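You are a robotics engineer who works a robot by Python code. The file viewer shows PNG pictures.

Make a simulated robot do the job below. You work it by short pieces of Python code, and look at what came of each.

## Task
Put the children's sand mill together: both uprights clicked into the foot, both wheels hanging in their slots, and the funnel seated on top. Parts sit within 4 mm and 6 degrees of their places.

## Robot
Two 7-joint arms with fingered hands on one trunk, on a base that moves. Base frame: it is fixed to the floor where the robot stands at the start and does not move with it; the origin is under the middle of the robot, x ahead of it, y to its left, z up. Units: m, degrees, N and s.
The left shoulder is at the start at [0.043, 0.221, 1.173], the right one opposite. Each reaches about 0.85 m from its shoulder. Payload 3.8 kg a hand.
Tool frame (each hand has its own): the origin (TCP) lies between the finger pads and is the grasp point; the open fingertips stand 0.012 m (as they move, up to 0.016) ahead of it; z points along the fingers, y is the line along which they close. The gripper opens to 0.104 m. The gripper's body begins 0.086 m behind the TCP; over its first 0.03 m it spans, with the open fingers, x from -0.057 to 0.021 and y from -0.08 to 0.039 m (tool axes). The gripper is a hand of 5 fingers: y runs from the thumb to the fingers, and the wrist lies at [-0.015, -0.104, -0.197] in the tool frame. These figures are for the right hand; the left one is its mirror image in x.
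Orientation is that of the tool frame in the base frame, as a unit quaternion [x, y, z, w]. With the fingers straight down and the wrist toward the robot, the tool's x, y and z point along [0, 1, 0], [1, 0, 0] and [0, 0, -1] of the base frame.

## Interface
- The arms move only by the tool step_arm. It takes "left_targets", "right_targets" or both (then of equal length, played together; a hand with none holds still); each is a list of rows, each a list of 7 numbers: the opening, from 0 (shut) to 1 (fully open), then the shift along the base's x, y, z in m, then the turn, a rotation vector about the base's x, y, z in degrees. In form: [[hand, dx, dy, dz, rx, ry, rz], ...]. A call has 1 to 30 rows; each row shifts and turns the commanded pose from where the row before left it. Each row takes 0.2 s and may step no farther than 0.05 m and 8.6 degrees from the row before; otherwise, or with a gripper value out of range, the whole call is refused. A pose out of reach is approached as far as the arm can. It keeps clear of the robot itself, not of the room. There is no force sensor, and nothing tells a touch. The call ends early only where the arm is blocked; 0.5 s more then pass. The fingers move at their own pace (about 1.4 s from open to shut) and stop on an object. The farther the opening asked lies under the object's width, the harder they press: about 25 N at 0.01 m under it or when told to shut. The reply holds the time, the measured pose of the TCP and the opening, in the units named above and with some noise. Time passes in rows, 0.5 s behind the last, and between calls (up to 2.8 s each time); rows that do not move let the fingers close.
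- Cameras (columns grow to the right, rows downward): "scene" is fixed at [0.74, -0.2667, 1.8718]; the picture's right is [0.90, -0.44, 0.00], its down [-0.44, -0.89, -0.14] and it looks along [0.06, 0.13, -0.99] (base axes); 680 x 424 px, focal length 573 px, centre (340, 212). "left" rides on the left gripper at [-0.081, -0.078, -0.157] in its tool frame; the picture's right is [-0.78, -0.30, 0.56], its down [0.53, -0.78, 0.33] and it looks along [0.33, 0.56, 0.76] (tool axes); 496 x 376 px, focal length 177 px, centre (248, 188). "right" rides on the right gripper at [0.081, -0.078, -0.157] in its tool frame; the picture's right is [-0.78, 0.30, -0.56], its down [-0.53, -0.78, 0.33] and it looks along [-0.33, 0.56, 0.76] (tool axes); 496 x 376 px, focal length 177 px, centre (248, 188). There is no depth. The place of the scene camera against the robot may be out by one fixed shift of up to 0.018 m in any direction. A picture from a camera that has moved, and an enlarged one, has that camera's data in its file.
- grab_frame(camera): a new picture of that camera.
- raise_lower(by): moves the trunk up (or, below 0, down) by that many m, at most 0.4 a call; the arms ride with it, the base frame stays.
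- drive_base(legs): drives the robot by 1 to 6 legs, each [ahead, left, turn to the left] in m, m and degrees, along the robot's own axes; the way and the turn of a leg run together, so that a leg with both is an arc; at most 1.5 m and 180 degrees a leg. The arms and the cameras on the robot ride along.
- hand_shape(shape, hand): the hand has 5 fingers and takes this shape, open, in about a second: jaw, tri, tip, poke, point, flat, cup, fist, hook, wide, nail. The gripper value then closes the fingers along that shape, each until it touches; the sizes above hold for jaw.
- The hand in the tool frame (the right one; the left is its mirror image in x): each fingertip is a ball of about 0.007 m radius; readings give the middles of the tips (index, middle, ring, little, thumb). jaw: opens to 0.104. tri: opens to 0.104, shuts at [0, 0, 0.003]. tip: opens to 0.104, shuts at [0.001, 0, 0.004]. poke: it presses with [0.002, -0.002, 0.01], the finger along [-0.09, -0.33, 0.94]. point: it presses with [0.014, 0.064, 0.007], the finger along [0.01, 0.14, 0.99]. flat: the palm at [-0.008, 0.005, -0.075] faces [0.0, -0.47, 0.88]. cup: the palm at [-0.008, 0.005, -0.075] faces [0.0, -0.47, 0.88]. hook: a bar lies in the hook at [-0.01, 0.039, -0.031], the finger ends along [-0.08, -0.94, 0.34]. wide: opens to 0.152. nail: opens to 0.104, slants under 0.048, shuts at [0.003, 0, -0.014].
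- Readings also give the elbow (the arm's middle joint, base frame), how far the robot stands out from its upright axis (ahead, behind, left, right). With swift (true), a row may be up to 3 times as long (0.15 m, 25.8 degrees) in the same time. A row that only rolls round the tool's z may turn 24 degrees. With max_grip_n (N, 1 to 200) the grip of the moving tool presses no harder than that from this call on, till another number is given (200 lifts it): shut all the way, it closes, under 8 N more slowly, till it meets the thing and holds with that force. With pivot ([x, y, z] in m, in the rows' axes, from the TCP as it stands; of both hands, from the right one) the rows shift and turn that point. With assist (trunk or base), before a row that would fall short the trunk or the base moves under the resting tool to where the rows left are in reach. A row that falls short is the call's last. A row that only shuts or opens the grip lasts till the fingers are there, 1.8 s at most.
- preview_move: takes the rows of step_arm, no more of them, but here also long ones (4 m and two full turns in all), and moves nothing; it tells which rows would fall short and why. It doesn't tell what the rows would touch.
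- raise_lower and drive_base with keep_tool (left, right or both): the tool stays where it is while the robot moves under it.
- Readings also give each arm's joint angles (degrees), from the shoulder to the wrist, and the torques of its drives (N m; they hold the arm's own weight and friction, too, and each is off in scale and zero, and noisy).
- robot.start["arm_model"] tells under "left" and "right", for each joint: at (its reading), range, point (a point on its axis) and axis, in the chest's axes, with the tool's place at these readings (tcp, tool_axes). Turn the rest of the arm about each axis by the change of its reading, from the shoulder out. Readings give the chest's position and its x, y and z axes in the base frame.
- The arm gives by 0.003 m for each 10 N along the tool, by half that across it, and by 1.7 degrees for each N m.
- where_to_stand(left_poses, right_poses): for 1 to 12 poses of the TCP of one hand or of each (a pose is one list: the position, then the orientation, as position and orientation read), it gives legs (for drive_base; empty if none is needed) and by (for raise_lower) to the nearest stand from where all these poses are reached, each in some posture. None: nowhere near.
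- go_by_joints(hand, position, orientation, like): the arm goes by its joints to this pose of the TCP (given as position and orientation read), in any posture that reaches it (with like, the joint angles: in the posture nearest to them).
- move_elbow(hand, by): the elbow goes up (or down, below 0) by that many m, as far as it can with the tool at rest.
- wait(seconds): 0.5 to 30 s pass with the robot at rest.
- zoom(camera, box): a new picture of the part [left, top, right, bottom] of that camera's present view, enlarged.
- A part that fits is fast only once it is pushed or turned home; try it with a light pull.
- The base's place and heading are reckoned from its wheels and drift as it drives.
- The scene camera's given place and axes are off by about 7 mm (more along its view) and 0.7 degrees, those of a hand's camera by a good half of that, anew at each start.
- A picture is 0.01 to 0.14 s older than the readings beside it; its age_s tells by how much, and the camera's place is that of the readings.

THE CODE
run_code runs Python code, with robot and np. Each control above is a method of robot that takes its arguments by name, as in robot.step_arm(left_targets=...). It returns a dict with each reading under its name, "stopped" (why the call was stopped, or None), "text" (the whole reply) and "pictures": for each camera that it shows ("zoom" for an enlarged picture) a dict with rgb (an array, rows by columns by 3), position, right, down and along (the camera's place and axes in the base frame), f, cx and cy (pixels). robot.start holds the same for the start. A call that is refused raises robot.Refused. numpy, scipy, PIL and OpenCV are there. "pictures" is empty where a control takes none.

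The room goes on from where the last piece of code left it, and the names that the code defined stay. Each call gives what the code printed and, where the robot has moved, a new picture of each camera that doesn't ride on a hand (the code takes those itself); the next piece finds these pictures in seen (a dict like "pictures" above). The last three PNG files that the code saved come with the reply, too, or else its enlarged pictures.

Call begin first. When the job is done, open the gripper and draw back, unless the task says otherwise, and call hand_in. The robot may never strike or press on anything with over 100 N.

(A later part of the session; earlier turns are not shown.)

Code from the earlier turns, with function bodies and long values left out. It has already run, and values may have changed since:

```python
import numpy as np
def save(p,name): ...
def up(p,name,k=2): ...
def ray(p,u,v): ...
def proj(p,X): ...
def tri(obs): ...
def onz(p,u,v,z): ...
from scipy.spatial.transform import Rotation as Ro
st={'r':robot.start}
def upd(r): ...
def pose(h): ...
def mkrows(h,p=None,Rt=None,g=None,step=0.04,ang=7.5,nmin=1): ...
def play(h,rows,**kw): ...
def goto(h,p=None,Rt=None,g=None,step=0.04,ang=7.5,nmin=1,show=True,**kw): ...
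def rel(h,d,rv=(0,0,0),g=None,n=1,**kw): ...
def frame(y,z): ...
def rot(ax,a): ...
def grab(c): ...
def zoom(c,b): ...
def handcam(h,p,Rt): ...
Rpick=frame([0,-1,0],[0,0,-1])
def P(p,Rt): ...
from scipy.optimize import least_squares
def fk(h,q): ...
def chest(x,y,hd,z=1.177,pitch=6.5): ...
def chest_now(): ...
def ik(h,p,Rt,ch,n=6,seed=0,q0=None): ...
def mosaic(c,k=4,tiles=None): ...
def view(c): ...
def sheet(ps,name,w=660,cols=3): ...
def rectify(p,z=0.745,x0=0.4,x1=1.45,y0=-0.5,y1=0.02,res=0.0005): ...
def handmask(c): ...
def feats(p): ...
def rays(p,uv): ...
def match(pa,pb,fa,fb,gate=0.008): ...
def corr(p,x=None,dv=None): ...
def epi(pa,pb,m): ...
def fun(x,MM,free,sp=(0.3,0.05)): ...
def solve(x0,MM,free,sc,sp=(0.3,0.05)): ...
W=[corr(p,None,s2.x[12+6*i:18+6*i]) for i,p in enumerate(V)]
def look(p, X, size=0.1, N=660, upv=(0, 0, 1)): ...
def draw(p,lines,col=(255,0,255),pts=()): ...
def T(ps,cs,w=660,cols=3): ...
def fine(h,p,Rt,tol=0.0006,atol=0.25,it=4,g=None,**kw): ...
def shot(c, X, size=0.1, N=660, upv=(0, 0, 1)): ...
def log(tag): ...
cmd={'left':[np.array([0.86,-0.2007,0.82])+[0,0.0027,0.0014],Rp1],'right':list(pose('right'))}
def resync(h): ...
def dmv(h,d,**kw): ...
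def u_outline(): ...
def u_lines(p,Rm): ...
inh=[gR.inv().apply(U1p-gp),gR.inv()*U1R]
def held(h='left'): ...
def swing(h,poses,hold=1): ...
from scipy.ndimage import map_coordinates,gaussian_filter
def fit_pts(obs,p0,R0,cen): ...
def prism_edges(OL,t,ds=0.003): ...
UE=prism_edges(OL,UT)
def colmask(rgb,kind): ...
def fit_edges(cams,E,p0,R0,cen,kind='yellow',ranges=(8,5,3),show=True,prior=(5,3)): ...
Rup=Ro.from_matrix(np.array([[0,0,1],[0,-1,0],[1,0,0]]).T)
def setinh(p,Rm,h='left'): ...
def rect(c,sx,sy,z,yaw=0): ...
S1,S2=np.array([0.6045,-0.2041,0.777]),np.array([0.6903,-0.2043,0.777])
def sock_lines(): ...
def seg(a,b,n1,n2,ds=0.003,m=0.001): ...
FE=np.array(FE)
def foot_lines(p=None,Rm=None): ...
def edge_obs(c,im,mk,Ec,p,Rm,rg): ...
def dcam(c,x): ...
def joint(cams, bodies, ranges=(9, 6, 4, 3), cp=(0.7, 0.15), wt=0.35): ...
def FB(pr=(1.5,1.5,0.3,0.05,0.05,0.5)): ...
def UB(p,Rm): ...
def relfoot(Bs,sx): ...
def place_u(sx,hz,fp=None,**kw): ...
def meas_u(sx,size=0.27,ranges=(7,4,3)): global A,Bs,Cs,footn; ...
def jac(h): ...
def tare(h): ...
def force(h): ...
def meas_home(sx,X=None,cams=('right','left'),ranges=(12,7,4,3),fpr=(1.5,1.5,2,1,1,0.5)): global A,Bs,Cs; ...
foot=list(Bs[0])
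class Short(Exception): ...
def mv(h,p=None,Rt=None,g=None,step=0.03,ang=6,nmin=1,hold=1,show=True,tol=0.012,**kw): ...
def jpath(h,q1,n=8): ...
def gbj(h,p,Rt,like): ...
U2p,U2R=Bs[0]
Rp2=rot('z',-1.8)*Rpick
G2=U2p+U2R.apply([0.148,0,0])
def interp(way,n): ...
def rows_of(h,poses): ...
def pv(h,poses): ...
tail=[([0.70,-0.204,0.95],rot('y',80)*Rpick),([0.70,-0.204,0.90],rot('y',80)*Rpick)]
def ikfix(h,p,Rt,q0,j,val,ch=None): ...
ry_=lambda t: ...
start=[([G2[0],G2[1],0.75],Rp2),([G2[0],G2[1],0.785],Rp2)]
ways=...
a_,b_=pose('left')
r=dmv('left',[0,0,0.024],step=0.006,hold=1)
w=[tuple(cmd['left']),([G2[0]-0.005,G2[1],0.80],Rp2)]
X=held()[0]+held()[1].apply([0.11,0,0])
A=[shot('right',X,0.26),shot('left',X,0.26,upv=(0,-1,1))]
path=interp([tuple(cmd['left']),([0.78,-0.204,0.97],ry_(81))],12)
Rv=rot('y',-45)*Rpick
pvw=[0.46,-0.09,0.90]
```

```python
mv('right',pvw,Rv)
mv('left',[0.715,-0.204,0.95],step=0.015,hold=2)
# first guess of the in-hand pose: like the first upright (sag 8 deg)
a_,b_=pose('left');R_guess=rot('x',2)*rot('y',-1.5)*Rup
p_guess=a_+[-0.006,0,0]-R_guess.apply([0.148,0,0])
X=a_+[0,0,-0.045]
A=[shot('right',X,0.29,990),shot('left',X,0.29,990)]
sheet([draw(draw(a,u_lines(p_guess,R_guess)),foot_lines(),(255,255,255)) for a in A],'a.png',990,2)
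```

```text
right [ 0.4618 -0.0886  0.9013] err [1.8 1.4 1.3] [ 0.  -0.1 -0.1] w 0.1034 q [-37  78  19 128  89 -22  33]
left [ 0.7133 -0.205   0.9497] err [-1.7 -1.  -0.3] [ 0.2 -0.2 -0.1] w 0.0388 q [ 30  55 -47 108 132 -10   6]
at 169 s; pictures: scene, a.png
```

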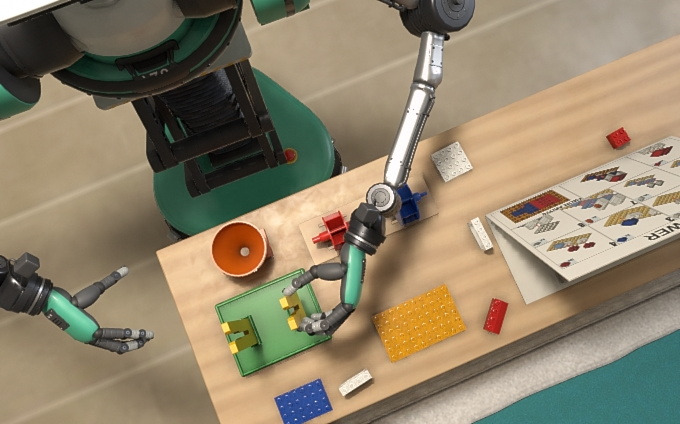

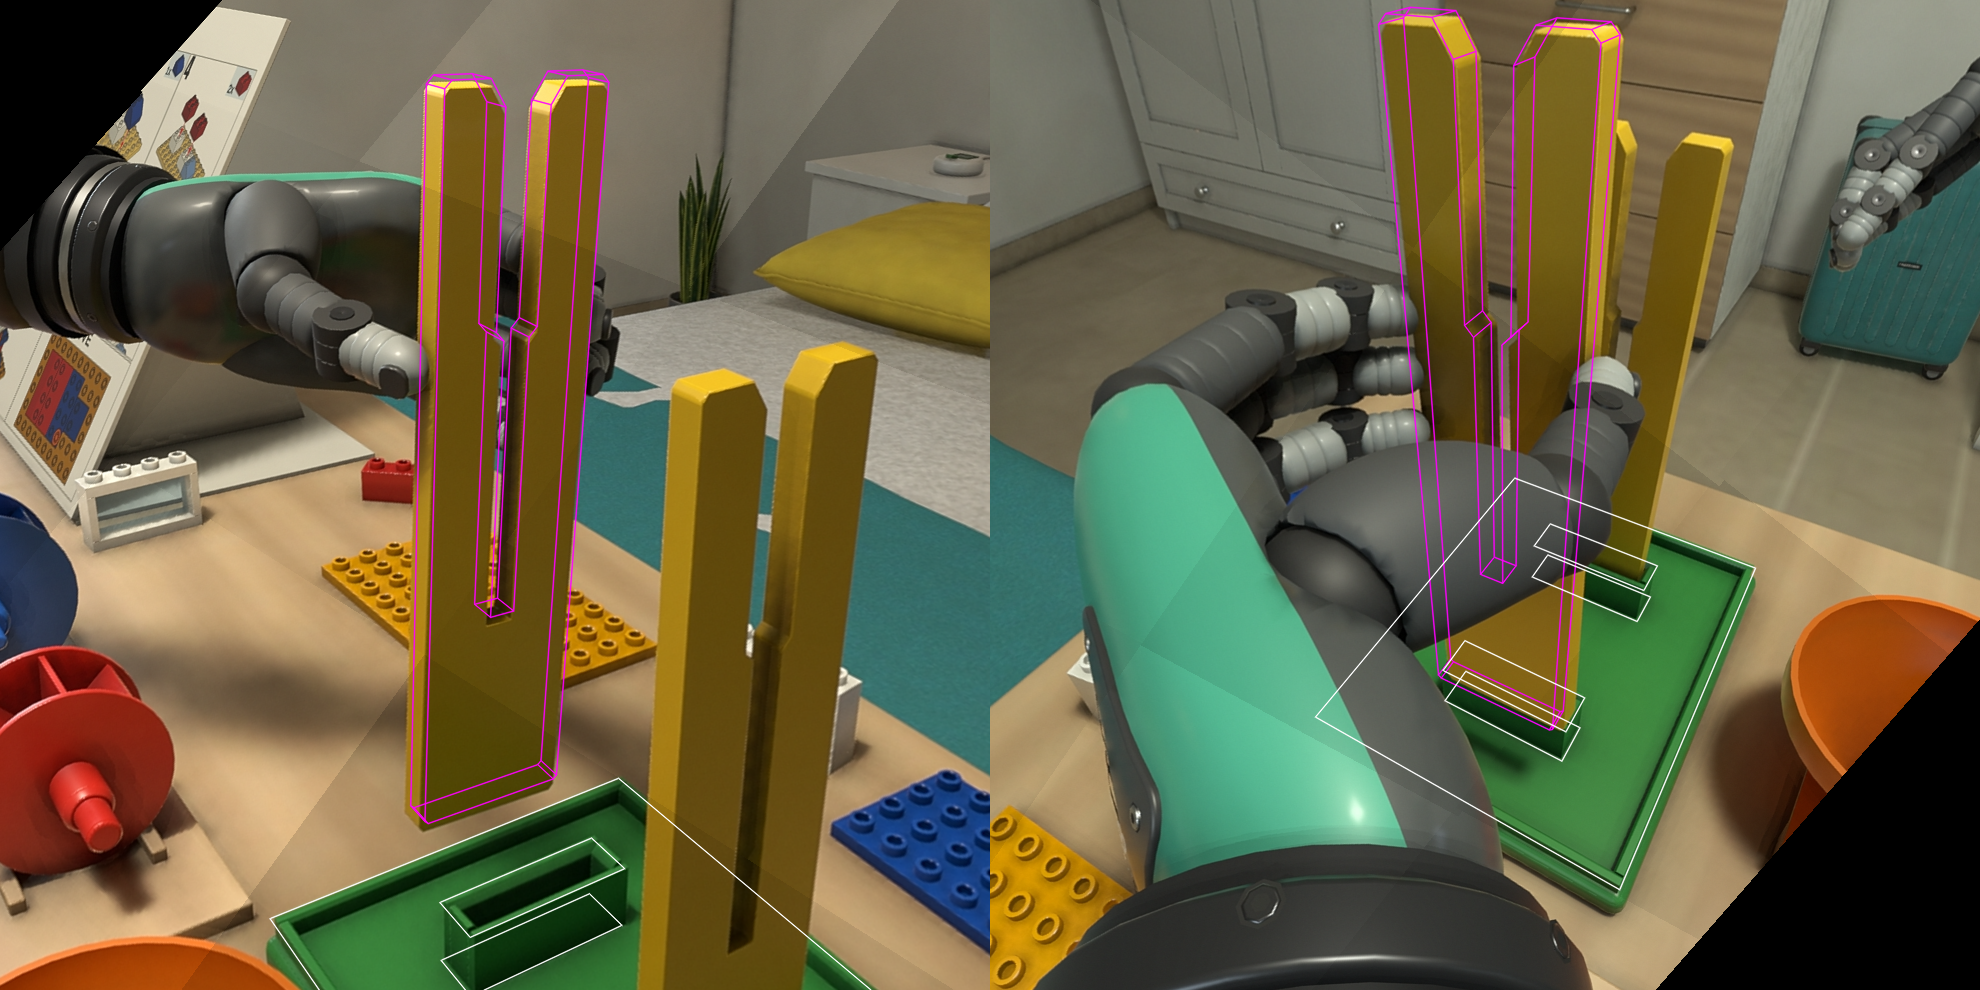

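```python
def xfE(E,p,Rm): return np.c_[Rm.apply(E[:,:3])+p,Rm.apply(E[:,3:6]),Rm.apply(E[:,6:9]),Rm.apply(E[:,9:12])]
def joint(cams,bodies,ranges=(9,6,4,3),cp=(0.7,0.15),wt=0.35):
    ims=[gaussian_filter(np.sqrt(c['rgb'].astype(float)),(0.8,0.8,0)) for c in cams]
    parts=[(i,E,kd) for i,b in enumerate(bodies) for E,kd in ([(b['E'],b['kind'])]+b.get('more',[]))]
    ms={kd:[colmask(c['rgb'],kd).astype(float) for c in cams] for kd in set(x[2] for x in parts)}
    nb,nc=len(bodies),len(cams);x=np.zeros(6*(nb+nc))
    def bp(b,y):
        cc=b['p']+b['R'].apply(b['cen']);dR=Ro.from_rotvec(y[3:],degrees=True);return cc+y[:3]*0.001+dR.apply(b['p']-cc),dR*b['R']
    def unpack(x): return [bp(b,x[6*i:6*i+6]) for i,b in enumerate(bodies)],[dcam(c,x[6*(nb+i):6*(nb+i)+6]) for i,c in enumerate(cams)]
    pri=np.concatenate([b['prior'] for b in bodies]+[[cp[0]]*3+[cp[1]]*3]*nc)
    for rg in ranges:
        Bs,Cs=unpack(x)
        obs=[(i,j)+edge_obs(Cs[j],ims[j],ms[kd][j],E(Cs[j],*Bs[i]) if callable(E) else E,*Bs[i],rg) for i,E,kd in parts for j in range(nc)]
        sc=max(1,rg/4)
        def f(x,raw=False):
            Bs,Cs=unpack(x)
            r=np.concatenate([((proj(Cs[j],Bs[i][1].apply(X)+Bs[i][0])-uv)*nn).sum(1) for i,j,X,uv,nn in obs if len(X)])
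            return r if raw else np.r_[wt*np.sign(r)*sc*np.sqrt(np.log1p((r/sc)**2)),x/pri]
        x=least_squares(f,x,max_nfev=15).x
    print('n',[len(o[2]) for o in obs],'med',round(np.median(np.abs(f(x,True))),2),'cams',np.round(x[6*nb:],2))
    return unpack(x)
standing=[-0.0429]
def FB(pr=(1.5,1.5,0.5,0.05,0.05,0.5)):
    return dict(E=FE,p=foot[0],R=foot[1],cen=np.zeros(3),kind='green',prior=list(pr),more=[(xfE(UE,np.array([sx,0,-0.0004]),Rup),'yellow') for sx in standing])
Bs,Cs=joint(A,[FB(),UB(p_guess,R_guess)],ranges=(12,8,5,3));relfoot(Bs,0.0429)
setinh(*Bs[1]);footn=Bs[0]
place_u(0.0429,0.0235+0.007,footn,step=0.005,ang=1,hold=3)
def meas_u(sx,size=0.3,ranges=(12,8,4,3)):
    global A,Bs,Cs,footn
    p,Rm=held();X=p+Rm.apply([0.095,0,0])
    A=[shot('right',X,size,990),shot('left',X,size,990)]
    Bs,Cs=joint(A,[FB(),UB(p,Rm)],ranges=ranges)
    d,a=relfoot(Bs,sx); setinh(*Bs[1]); footn=Bs[0]
    sheet([draw(draw(a,u_lines(*Bs[1])),foot_lines(*Bs[0]),(255,255,255)) for a in Cs],'a.png',990,2)
    return d,a
meas_u(0.0429)
place_u(0.0429,0.0235+0.004,footn,step=0.002,ang=0.5,hold=3)
meas_u(0.0429)
sheet([shot('right',S2,0.09),shot('left',S2,0.09)],'b.png')
```

```text
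n [164, 153, 363, 251, 424, 290] med 0.34 cams [-0.12  0.41  0.5   0.05  0.    0.05  0.1  -0.29 -0.4   0.07 -0.09  0.05]
upright end vs socket floor mm [19.6  9.4 46.2] tilt [ 2.89 -0.89 -0.59] foot [ 0.6471 -0.2056  0.754 ] [-0.02 -0.01  0.13]
left [ 0.6966 -0.2069  0.9332] err [ 0.6 -0.1 -1. ] [0.2 0.3 0.2] w 0.0388 q [ 26  49 -44 106 132 -10  -2]
n [226, 167, 401, 234, 424, 264] med 0.31 cams [-0.05  0.23  0.39  0.04  0.02  0.04  0.15  0.04  0.08  0.04 -0.09 -0.01]
upright end vs socket floor mm [-1.3 -2.6 29.7] tilt [-0.87  0.14  0.09] foot [ 0.6467 -0.2059  0.7538] [-0.01 -0.    0.11]
left [ 0.6986 -0.206   0.9301] err [ 1.1  0.6 -1. ] [0.3 0.1 0.2] w 0.0388 q [ 27  49 -44 105 132 -10  -1]
n [232, 161, 400, 248, 425, 264] med 0.3 cams [-0.1   0.3   0.46  0.04  0.02  0.03  0.18 -0.06 -0.2   0.05 -0.09  0.02]
upright end vs socket floor mm [-0.3  0.2 25.7] tilt [0.21 0.21 0.02] foot [ 0.6468 -0.2058  0.7539] [-0.01 -0.01  0.09]
at 172 s; pictures: scene, a.png, b.png
```

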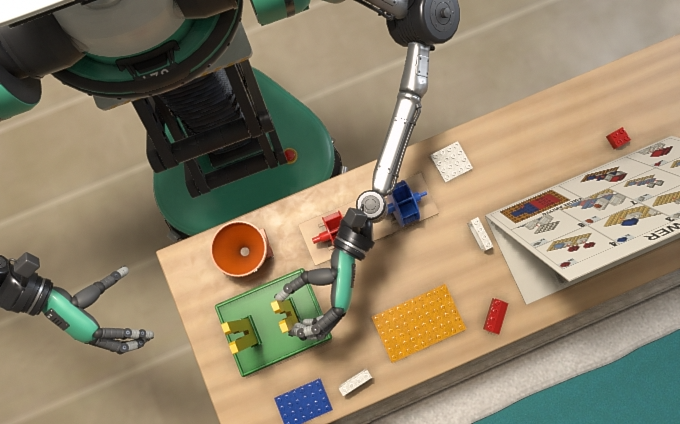

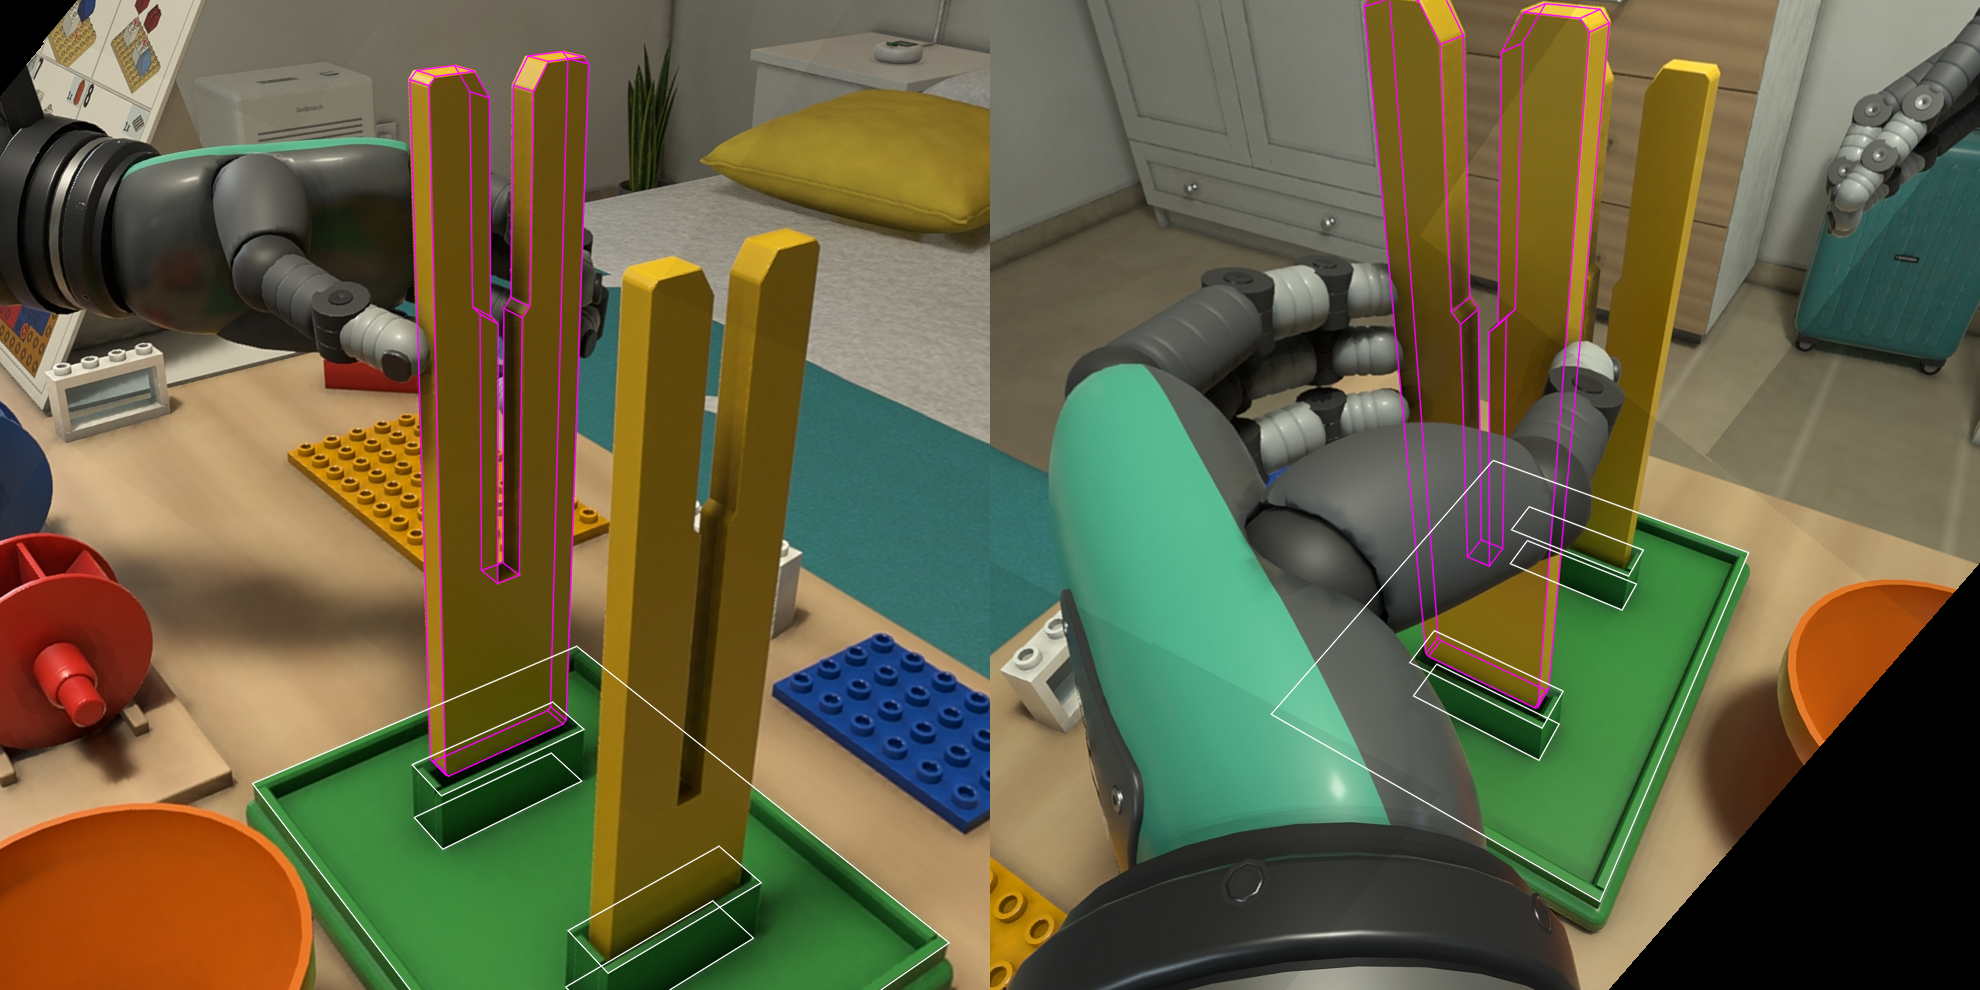

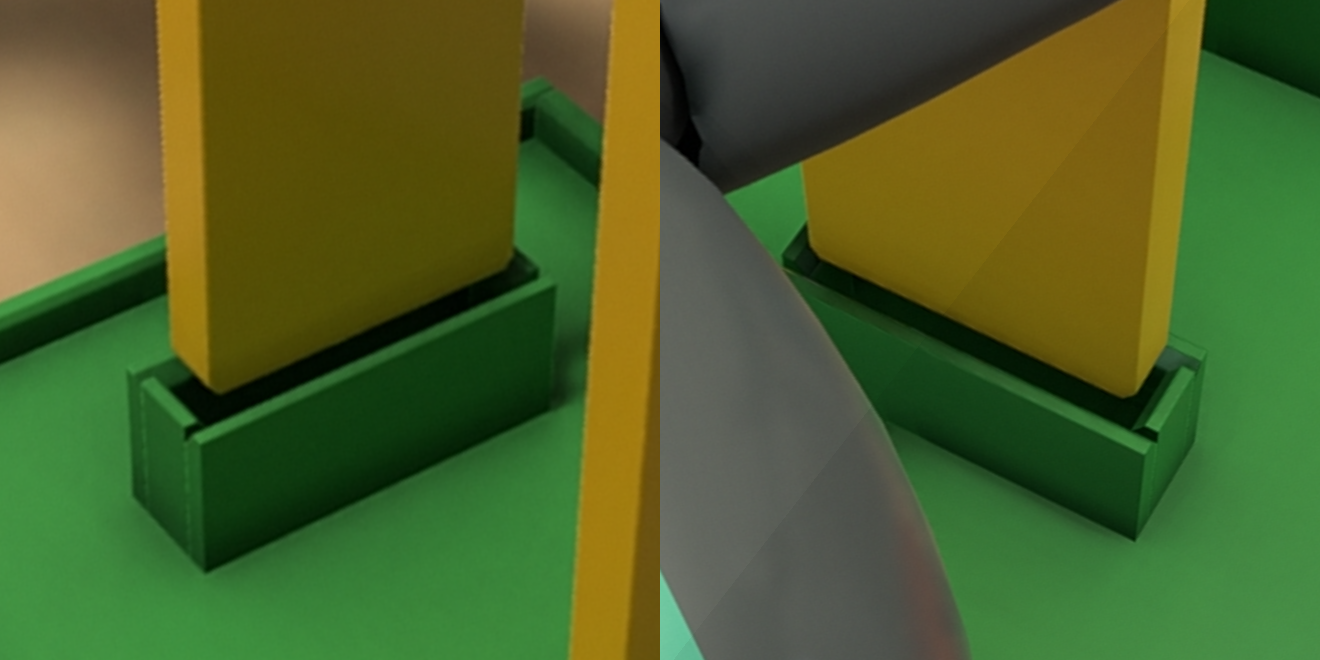

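```python
tare('left')
dmv('left',[0.001,0,-0.003],hold=1)
z0=None
for i in range(20):
    r=dmv('left',[0,0,-0.002],hold=1,show=False);F_=force('left');print(np.round(cmd['left'][0][2],4),pose('left')[0],F_,r['left_gripper_width'],np.round(r['left_joint angles']).astype(int),r['left_elbow'][2])
    if F_[2]>11 or (i<8 and F_[2]>4): break
foot=[np.r_[footn[0][:2],0.754],rot('z',footn[1].as_rotvec(degrees=True)[2])]
meas_home(0.0429)
```

```text
left [ 0.6993 -0.2077  0.9275] err [ 0.8 -1.1 -0.6] [0.3 0.1 0.2] w 0.0388 q [ 26  49 -44 105 132 -10  -1]
0.9261 [ 0.6981 -0.2064  0.9247] [1.9 1.2 0.5] 0.0388 [ 26  48 -43 104 132 -11  -2] 0.9852
0.9241 [ 0.6978 -0.2071  0.9226] [1.6 0.7 0.4] 0.0388 [ 25  48 -43 104 132 -11  -2] 0.9806
0.9221 [ 0.6982 -0.2078  0.9215] [ 0.5 -0.   0.3] 0.0388 [ 25  48 -43 104 132 -11  -2] 0.9791
0.9201 [ 0.6995 -0.2067  0.9181] [2.  0.8 0.2] 0.0388 [ 25  47 -43 104 132 -12  -2] 0.9786
0.9181 [ 0.699  -0.2077  0.9176] [1.7 0.9 0.3] 0.0388 [ 24  47 -42 103 132 -12  -3] 0.9738
0.9161 [ 0.6992 -0.2056  0.9147] [1.7 0.7 0.7] 0.0388 [ 24  47 -42 103 132 -12  -3] 0.9738
0.9141 [ 0.6977 -0.2061  0.9132] [2.2 1.2 0.5] 0.0388 [ 24  46 -42 103 132 -12  -4] 0.9698
0.9121 [ 0.6974 -0.207   0.9109] [ 1.8  0.8 -0.1] 0.0388 [ 23  46 -41 102 132 -13  -4] 0.9725
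0.9101 [ 0.6975 -0.2068  0.9097] [ 1.9  0.7 -0.3] 0.0389 [ 23  46 -41 102 132 -13  -4] 0.9716
0.9081 [ 0.6978 -0.2054  0.9079] [ 1.5 -0.   0. ] 0.0389 [ 23  45 -41 102 132 -13  -5] 0.9684
0.9061 [ 0.6981 -0.2068  0.904 ] [1.6 0.3 0.1] 0.0389 [ 22  45 -40 101 132 -14  -5] 0.9677
0.9041 [ 0.6975 -0.2072  0.903 ] [1.3 0.1 1.3] 0.0389 [ 22  44 -40 101 132 -14  -6] 0.9636
0.9021 [ 0.6973 -0.206   0.9038] [ 0.4 -1.1  4.3] 0.0389 [ 22  44 -40 101 132 -14  -6] 0.965
0.9001 [ 0.6968 -0.2069  0.9025] [-0.4 -0.5  7.3] 0.0389 [ 21  44 -39 101 132 -14  -6] 0.9587
0.8981 [ 0.6969 -0.2068  0.9022] [-0.8 -1.3  9.4] 0.0389 [ 21  43 -39 101 132 -14  -7] 0.9615
0.8961 [ 0.6971 -0.207   0.9011] [-0.6 -1.  12.2] 0.039 [ 21  43 -39 100 132 -15  -7] 0.9627
n [273, 177, 400, 216, 394, 237] med 0.33 cams [-0.13  0.03 -0.35 -0.01  0.19 -0.01  0.12 -0.    0.3   0.06 -0.07  0.  ]
upright end vs socket floor mm [-0.2  0.1 -0.6] tilt [0.09 0.06 0.21] foot [ 0.6468 -0.2059  0.7544] [-0.12 -0.04  0.03]
at 181 s; pictures: scene, a.png
```

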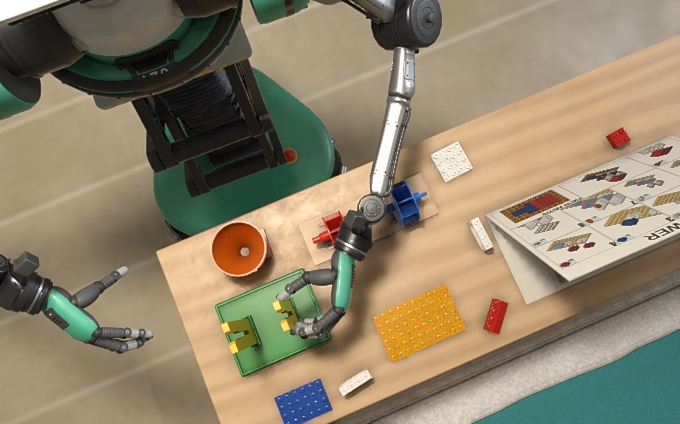

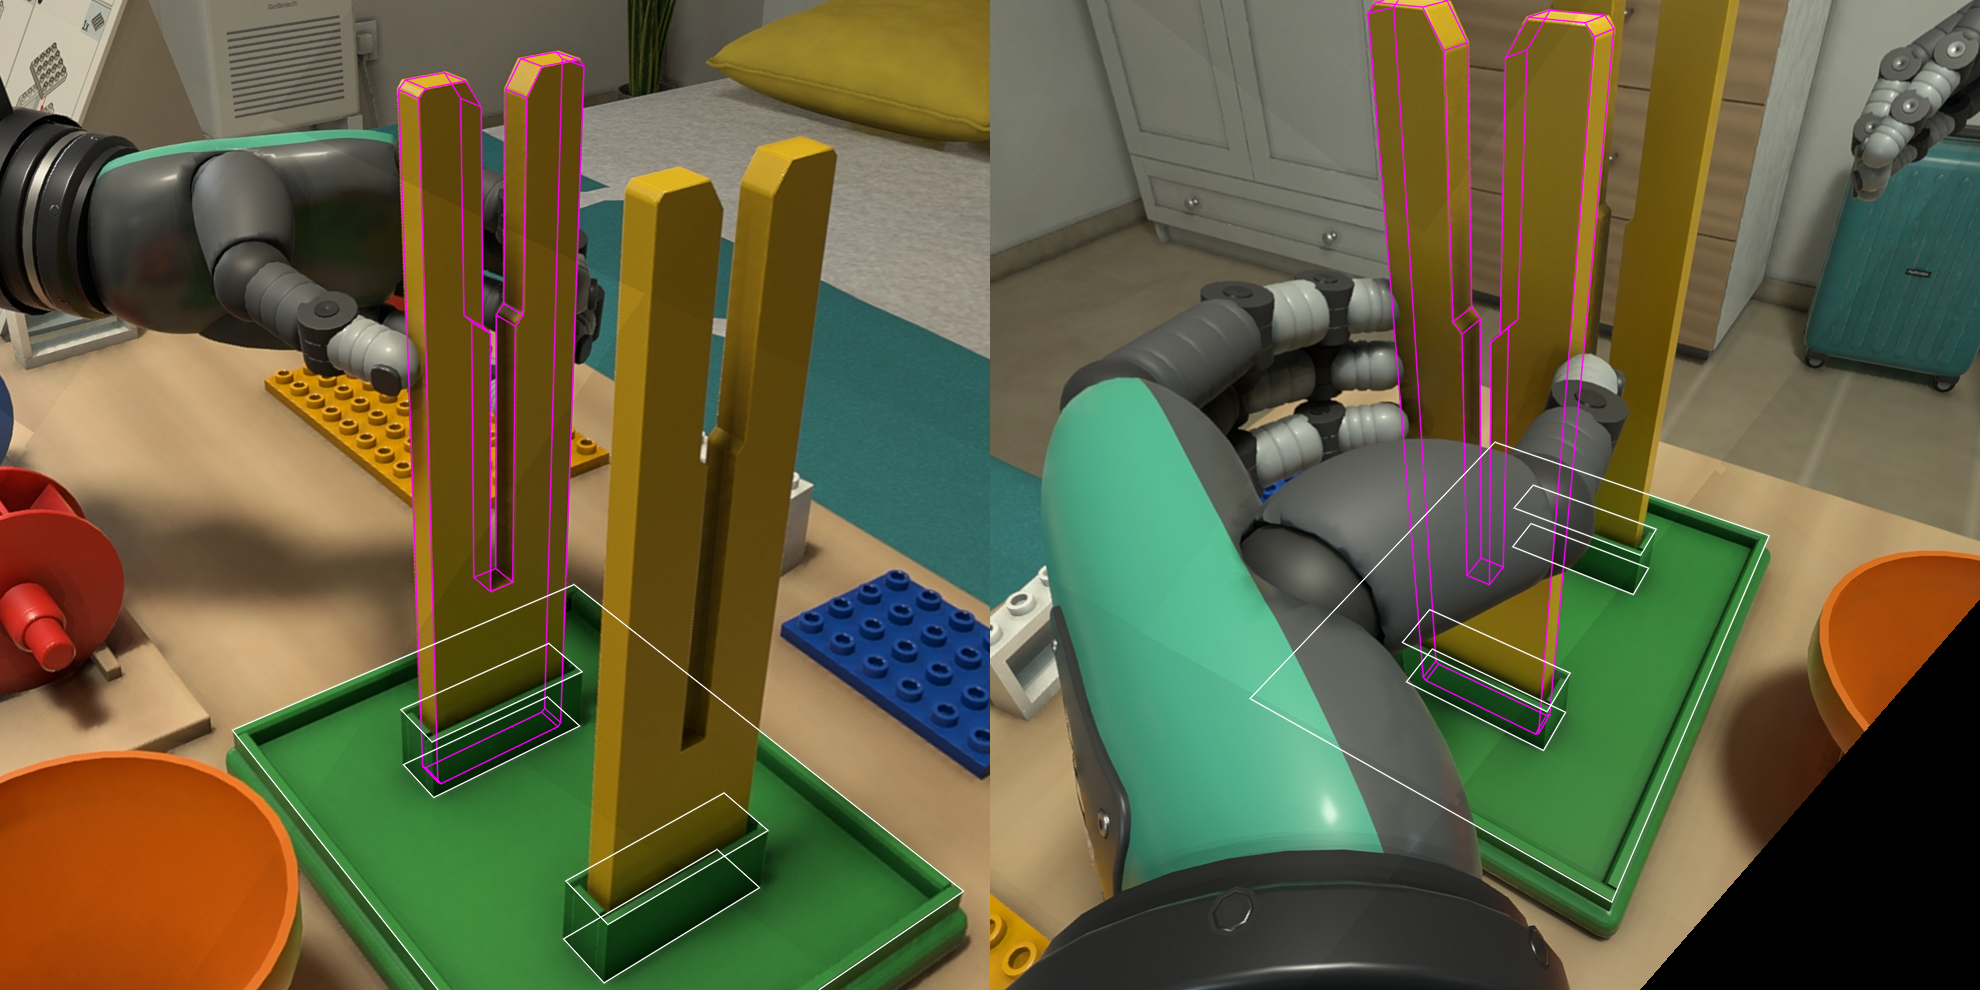

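```python
B=[shot('right',[0.70,-0.17,0.76],0.14)]
for i in range(6):
    r=dmv('left',[0,0,0.002],hold=1,show=False);print(np.round(cmd['left'][0][2],4),pose('left')[0],force('left'))
meas_home(0.0429)
B+=[shot('right',[0.70,-0.17,0.76],0.14)]
sheet(B,'b.png')
```

```text
0.8981 [ 0.6971 -0.207   0.9012] [-0.9 -0.5 10.2]
0.9001 [ 0.697  -0.2065  0.9019] [-0.5  1.3  6.2]
0.9021 [ 0.6969 -0.2065  0.9023] [-0.   0.6  2.9]
0.9041 [ 0.6977 -0.2068  0.9037] [-0.6  1.9  0.7]
0.9061 [ 0.6987 -0.2074  0.9049] [ 1.   0.5 -4.1]
0.9081 [ 0.6981 -0.2064  0.9063] [ 1.   0.2 -4. ]
n [271, 165, 400, 216, 398, 220] med 0.33 cams [ 0.33  0.01  0.11 -0.    0.02  0.02 -0.69  0.19 -0.43  0.07 -0.03 -0.02]
upright end vs socket floor mm [-0.1  0.  -0.4] tilt [0.04 0.07 0.13] foot [ 0.6484 -0.2067  0.7563] [-0.54 -0.5  -0.27]
at 185 s; pictures: scene, a.png, b.png
```

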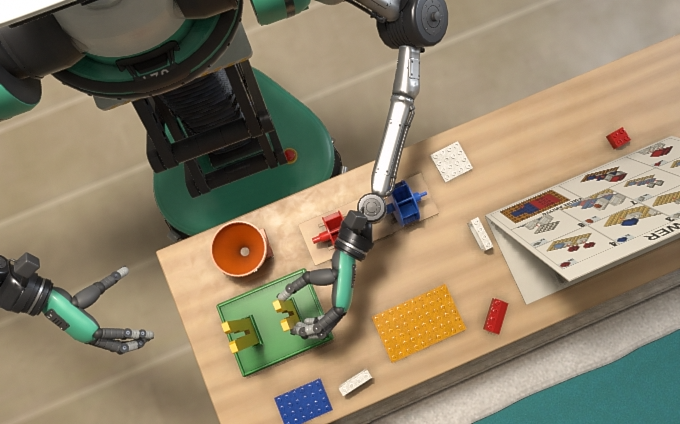

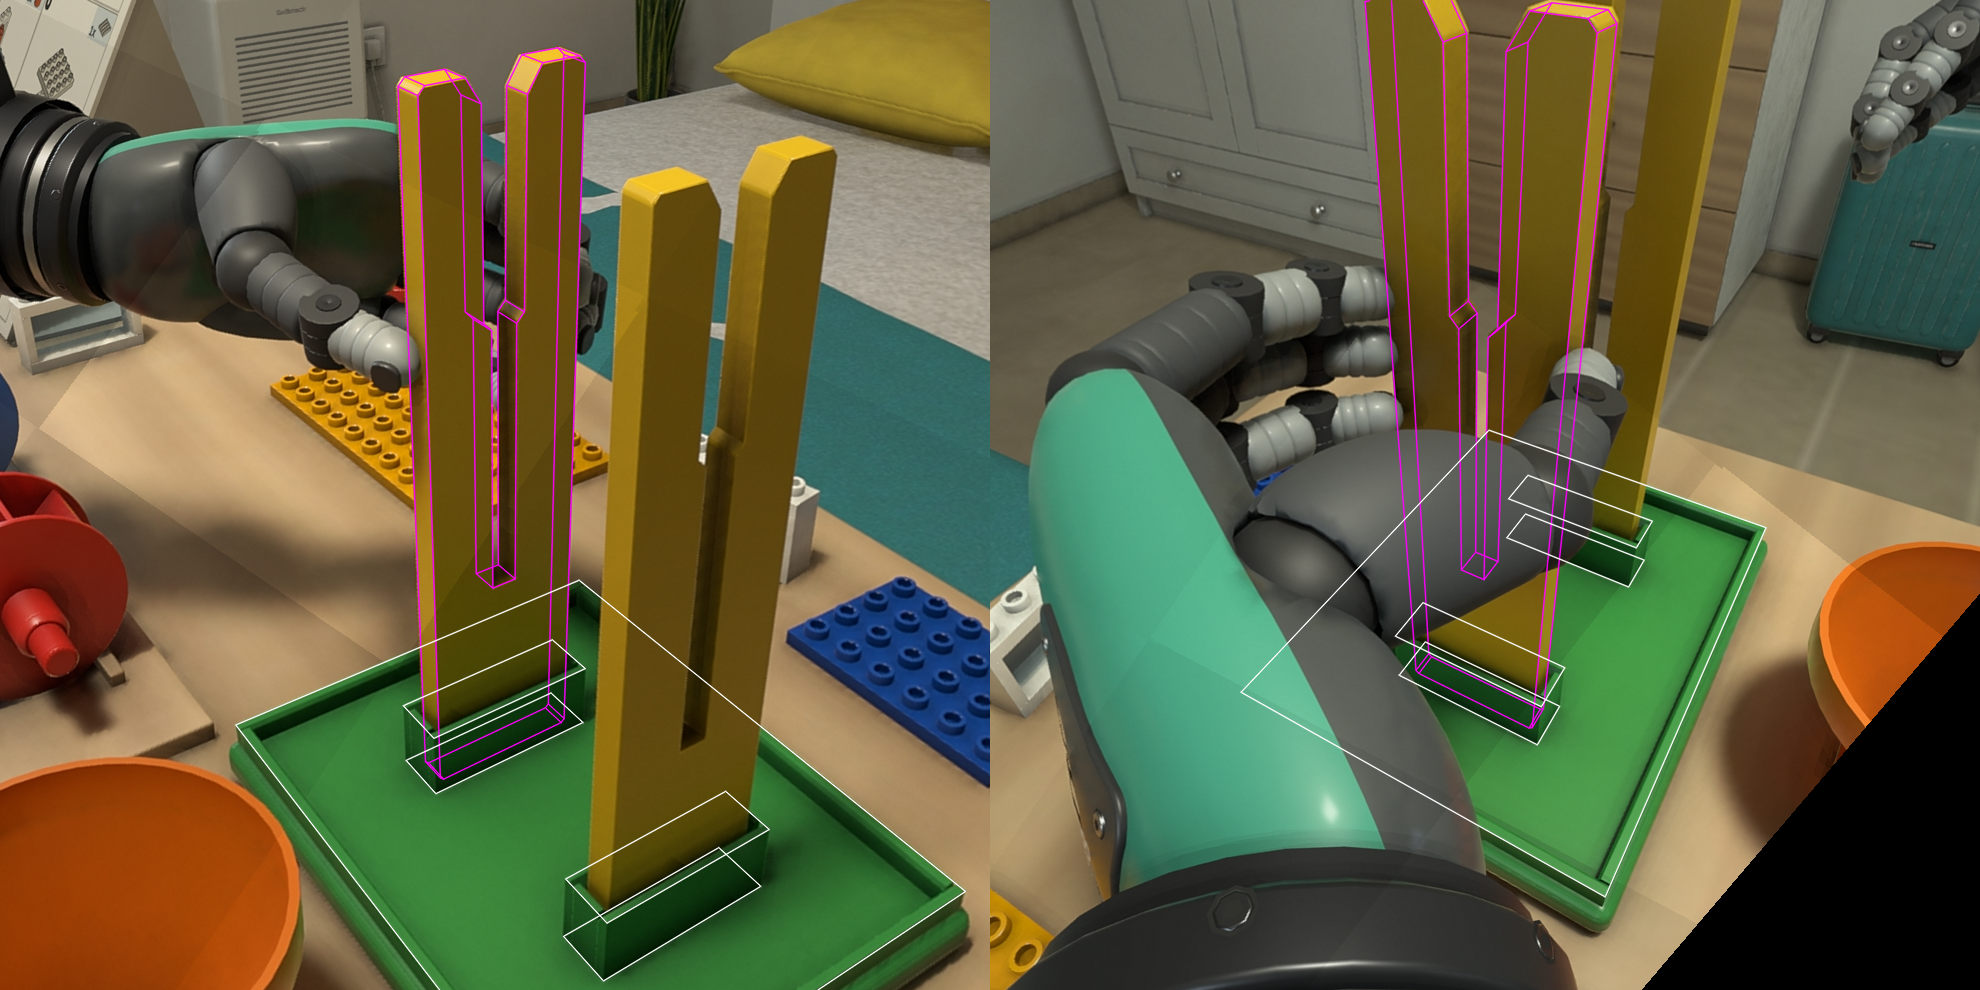

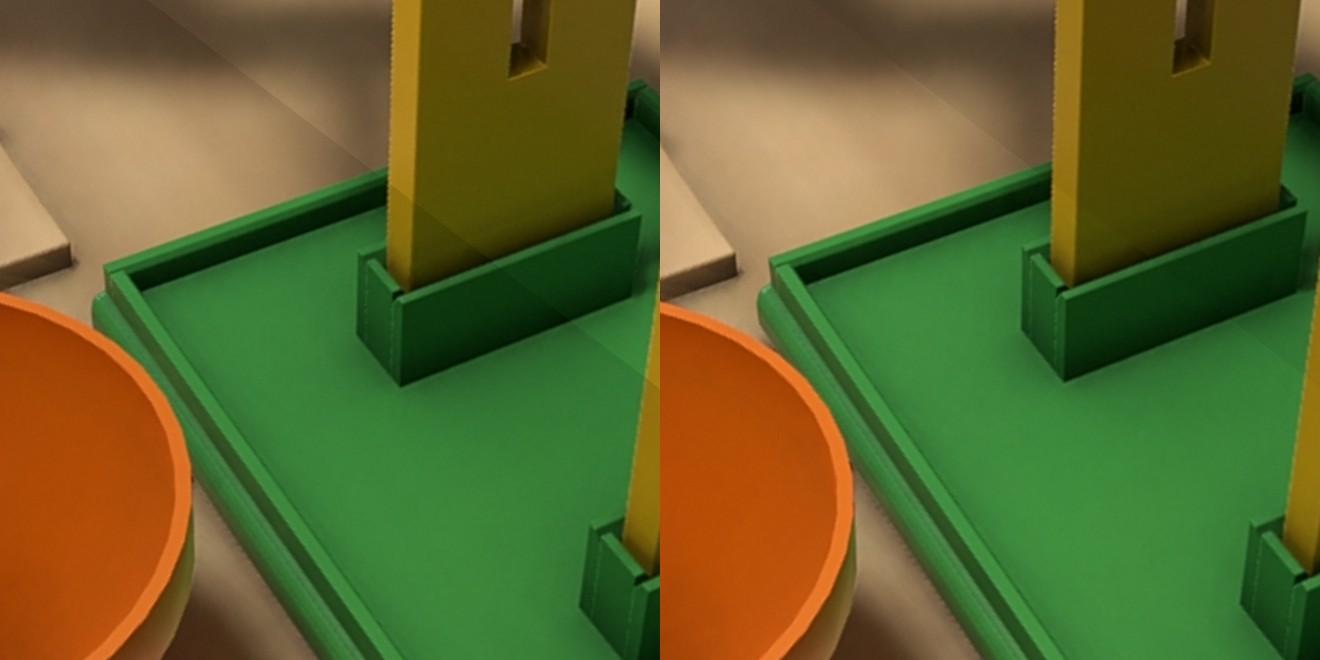

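```python
r=dmv('left',[0,0,-0.005],step=0.002,hold=2);print(force('left'))
for g in (0.4,0.55,0.75): r=mv('left',g=g,hold=1)
dmv('left',[0.05,0,0.02],step=0.015)
path=interp([tuple(cmd['left']),([0.84,-0.2,0.97],ry_(45))],6)
pv('left',path);swing('left',path)
standing=[-0.0429,0.0429]
A=[shot(c,foot[0]+[0,0,0.1],0.3,990) for c in('right','left')]
Bs,Cs=joint(A,[FB()],ranges=(9,5,3));print(Bs[0][0],Bs[0][1].as_rotvec(degrees=True))
foot=[np.r_[Bs[0][0][:2],0.754],rot('z',Bs[0][1].as_rotvec(degrees=True)[2])]
def mill_lines(p=None,Rm=None):
    p,Rm=(foot if p is None else (p,Rm))
    return foot_lines(p,Rm)+sum([u_lines(p+Rm.apply([sx,0,-0.0004]),Rm*Rup) for sx in standing],[])
sheet([draw(a,mill_lines(*Bs[0]),(255,255,255)) for a in Cs],'a.png',990,2)
```

```text
left [ 0.7    -0.2072  0.9023] err [ 1.5 -0.6 -0.8] [0.  0.1 0.2] w 0.0387 q [ 22  44 -40 101 131 -14  -5]
[ 4.  -0.4  0.6]
left [ 0.699  -0.2065  0.9033] err [0.5 0.1 0.2] [-0.   0.1  0.4] w 0.045 q [ 22  44 -40 101 131 -14  -5]
left [ 0.6978 -0.2068  0.9018] err [-0.7 -0.2 -1.3] [0.2 0.1 0.3] w 0.0578 q [ 22  44 -40 101 131 -14  -5]
left [ 0.6979 -0.2068  0.9017] err [-0.6 -0.2 -1.4] [0.2 0.1 0.3] w 0.0792 q [ 22  44 -40 101 131 -14  -5]
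left [ 0.7486 -0.207   0.9226] err [ 0.1 -0.4 -0.5] [ 0.2 -0.   0.3] w 0.0792 q [ 18  51 -34 103 137 -18  -6]
every row is in reach
left [ 0.84   -0.2007  0.9674] err [ 0.  -0.7 -2.6] [-0.   0.   0.3] w 0.0792 q [ 62  80 -66 118  88 -28  50] elbow [1.171, 0.179, 1.1407]
n [298, 223, 400, 320, 402, 403] med 0.33 cams [-0.3  -0.1  -0.38  0.02  0.01 -0.06 -0.24  0.14  0.07  0.07  0.17 -0.03]
[ 0.6493 -0.206   0.7542] [-0.0031  0.0065 -0.0614]
at 192 s; pictures: scene, a.png
```

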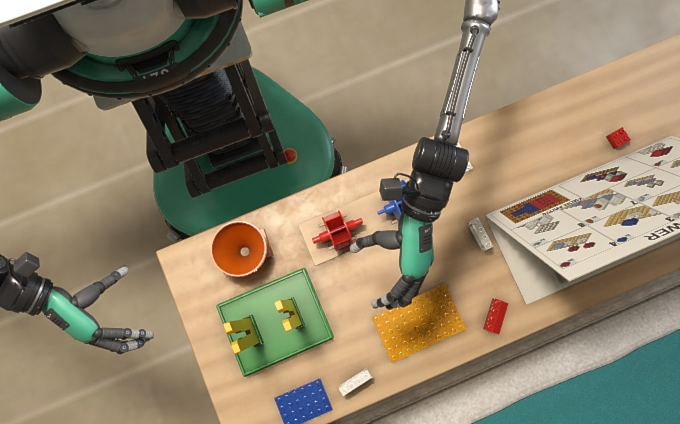

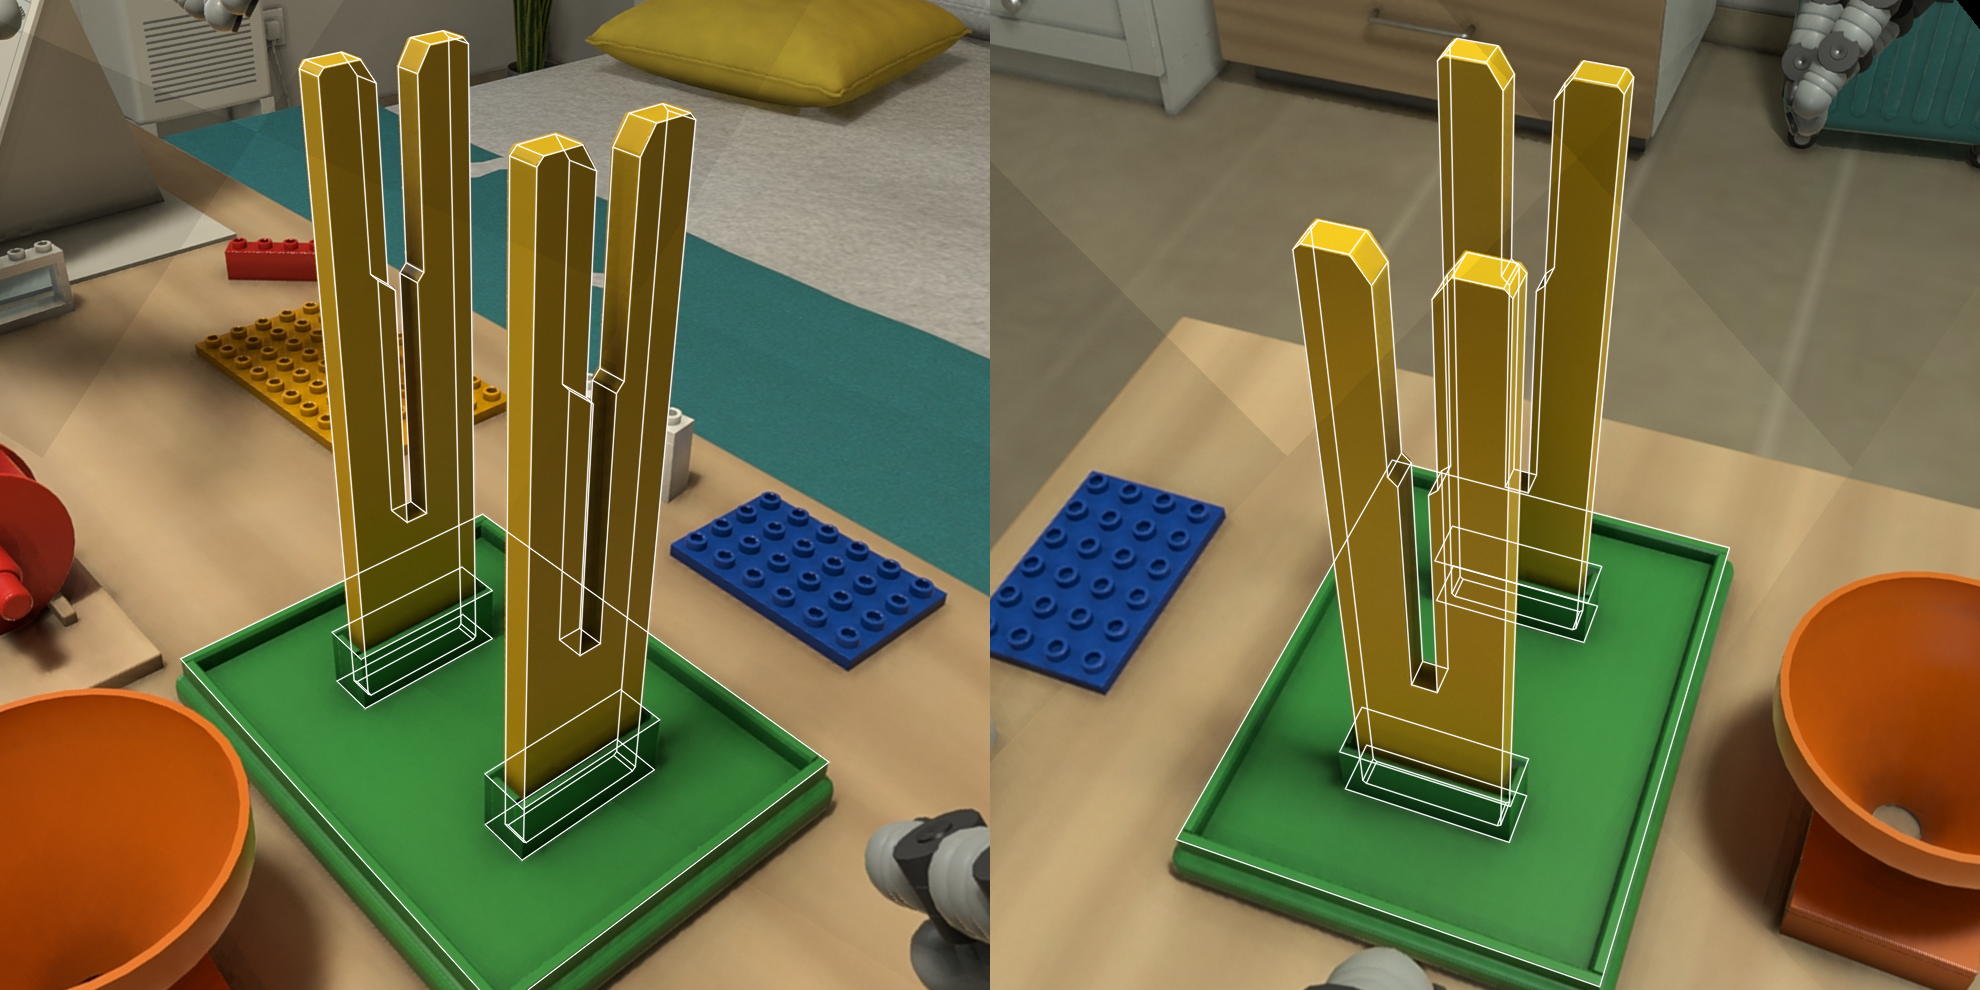

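```python
def circ(x,r,n=72):
    a=np.linspace(0,2*np.pi,n+1); return np.c_[np.full(n+1,x),r*np.cos(a),r*np.sin(a)]
def wheelE(d):
    def E(c,p,Rm):
        out=[]
        a=np.linspace(0,2*np.pi,72,endpoint=False);rad=np.c_[0*a,np.cos(a),np.sin(a)];tan=np.c_[0*a,-np.sin(a),np.cos(a)]
        for sg in(-1,1):
            out.append(np.c_[rad*d['R']+[sg*d['w'],0,0],tan,rad,np.tile([sg,0,0],(72,1))])
            out.append(np.c_[rad*(d['ra']-0.0003)+[sg*d['L'],0,0],tan,rad,np.tile([sg,0,0],(72,1))][::6])
        v=Rm.inv().apply(c['position']-p);D=np.hypot(v[1],v[2]);a0=np.arctan2(v[2],v[1]);vv=np.array([0,v[1],v[2]])/D
        for r_,x0,x1 in((d['rh'],d['w']+0.002,d['h']-0.004),(d['ra'],d['h']+0.002,d['L']-0.0015)):
            for s2_ in(-1,1):
                aa=a0+s2_*np.arccos(r_/D);rr=np.array([0,np.cos(aa),np.sin(aa)])
                for sg in(-1,1):
                    for x in np.arange(x0,x1,0.001):
                        X=rr*r_+[sg*x,0,0]
                        # hidden by the wheel's body?
                        hid=False
                        for xw in(-d['w'],d['w']):
                            t=(xw-X[0])/(v[0]-X[0]+1e-9)
                            if 0<t<1 and np.linalg.norm((X+t*(v-X))[1:])<d['R']+0.001: hid=True
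                        if not hid: out.append(np.r_[X,1,0,0,vv,-vv][None])
        return np.concatenate(out)
    return E
def wheel_lines(d,p,Rm):
    ls=[circ(s*d['w'],d['R']) for s in(-1,1)]+[circ(s*x,r,24) for s in(-1,1) for x,r in((d['w'],d['rh']),(d['h']-0.003,d['rh']),(d['h'],d['ra']),(d['L'],d['ra']))]
    return [Rm.apply(l)+p for l in ls]
BL=dict(R=0.042,w=0.0195,rh=0.009,h=0.0375,ra=0.0035,L=0.0517,kind='blue');RD=dict(R=0.038,w=0.0195,rh=0.009,h=0.0375,ra=0.0059,L=0.0517,kind='red')
def WB(d,p,Rm,pr=(5,5,5,0.01,3,3)): return dict(E=wheelE(d),p=np.array(p,float),R=Rm,cen=np.zeros(3),kind=d['kind'],prior=list(pr))
I3=Ro.identity()
A=[look(W[i],[0.83,-0.095,0.785],0.13,upv=(0,-1,1)) for i in (0,1,2,3,11,13)]
B=[look(W[i],[0.966,-0.095,0.789],0.13,upv=(0,-1,1)) for i in (0,2,3,4,7,11)]
Bs,Ca=joint(A,[WB(RD,[0.830,-0.095,0.785],I3)],ranges=(9,5,3));redp=Bs[0];print(redp[0],redp[1].as_rotvec(degrees=True))
Bs,Cb=joint(B,[WB(BL,[0.966,-0.0955,0.7895],I3)],ranges=(9,5,3));bluep=Bs[0];print(bluep[0],bluep[1].as_rotvec(degrees=True))
sheet([draw(a,wheel_lines(RD,*redp),(255,255,0)) for a in Ca],'a.png');sheet([draw(a,wheel_lines(BL,*bluep),(255,255,0)) for a in Cb],'b.png')
```

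```text
n [108, 92, 87, 93, 90, 86] med 0.65 cams [ 0.58  0.03  0.11  0.01 -0.17  0.02  0.36 -0.04  0.18 -0.01 -0.1   0.03 -0.36  0.16  0.06  0.04  0.08 -0.01 -0.01 -0.06  0.15 -0.01 -0.04 -0.02
 -0.46 -0.04 -0.23 -0.    0.18 -0.05 -0.13 -0.05 -0.21 -0.02  0.09 -0.01]
[ 0.8309 -0.0953  0.7825] [ 0.     -0.5625 -0.0367]
n [108, 84, 90, 94, 100, 97] med 0.58 cams [ 0.54  0.16  0.25  0.05 -0.2   0.07 -0.11  0.31 -0.08  0.09  0.02  0.05 -0.26 -0.32 -0.17 -0.09  0.1  -0.04  0.34 -0.09  0.15 -0.02 -0.16 -0.03
 -0.16 -0.12  0.03 -0.02  0.05 -0.04 -0.42  0.06 -0.09  0.02  0.18 -0.04]
[ 0.9694 -0.0957  0.7843] [-0.      0.6083 -0.0765]
at 192 s; pictures: a.png, b.png
```

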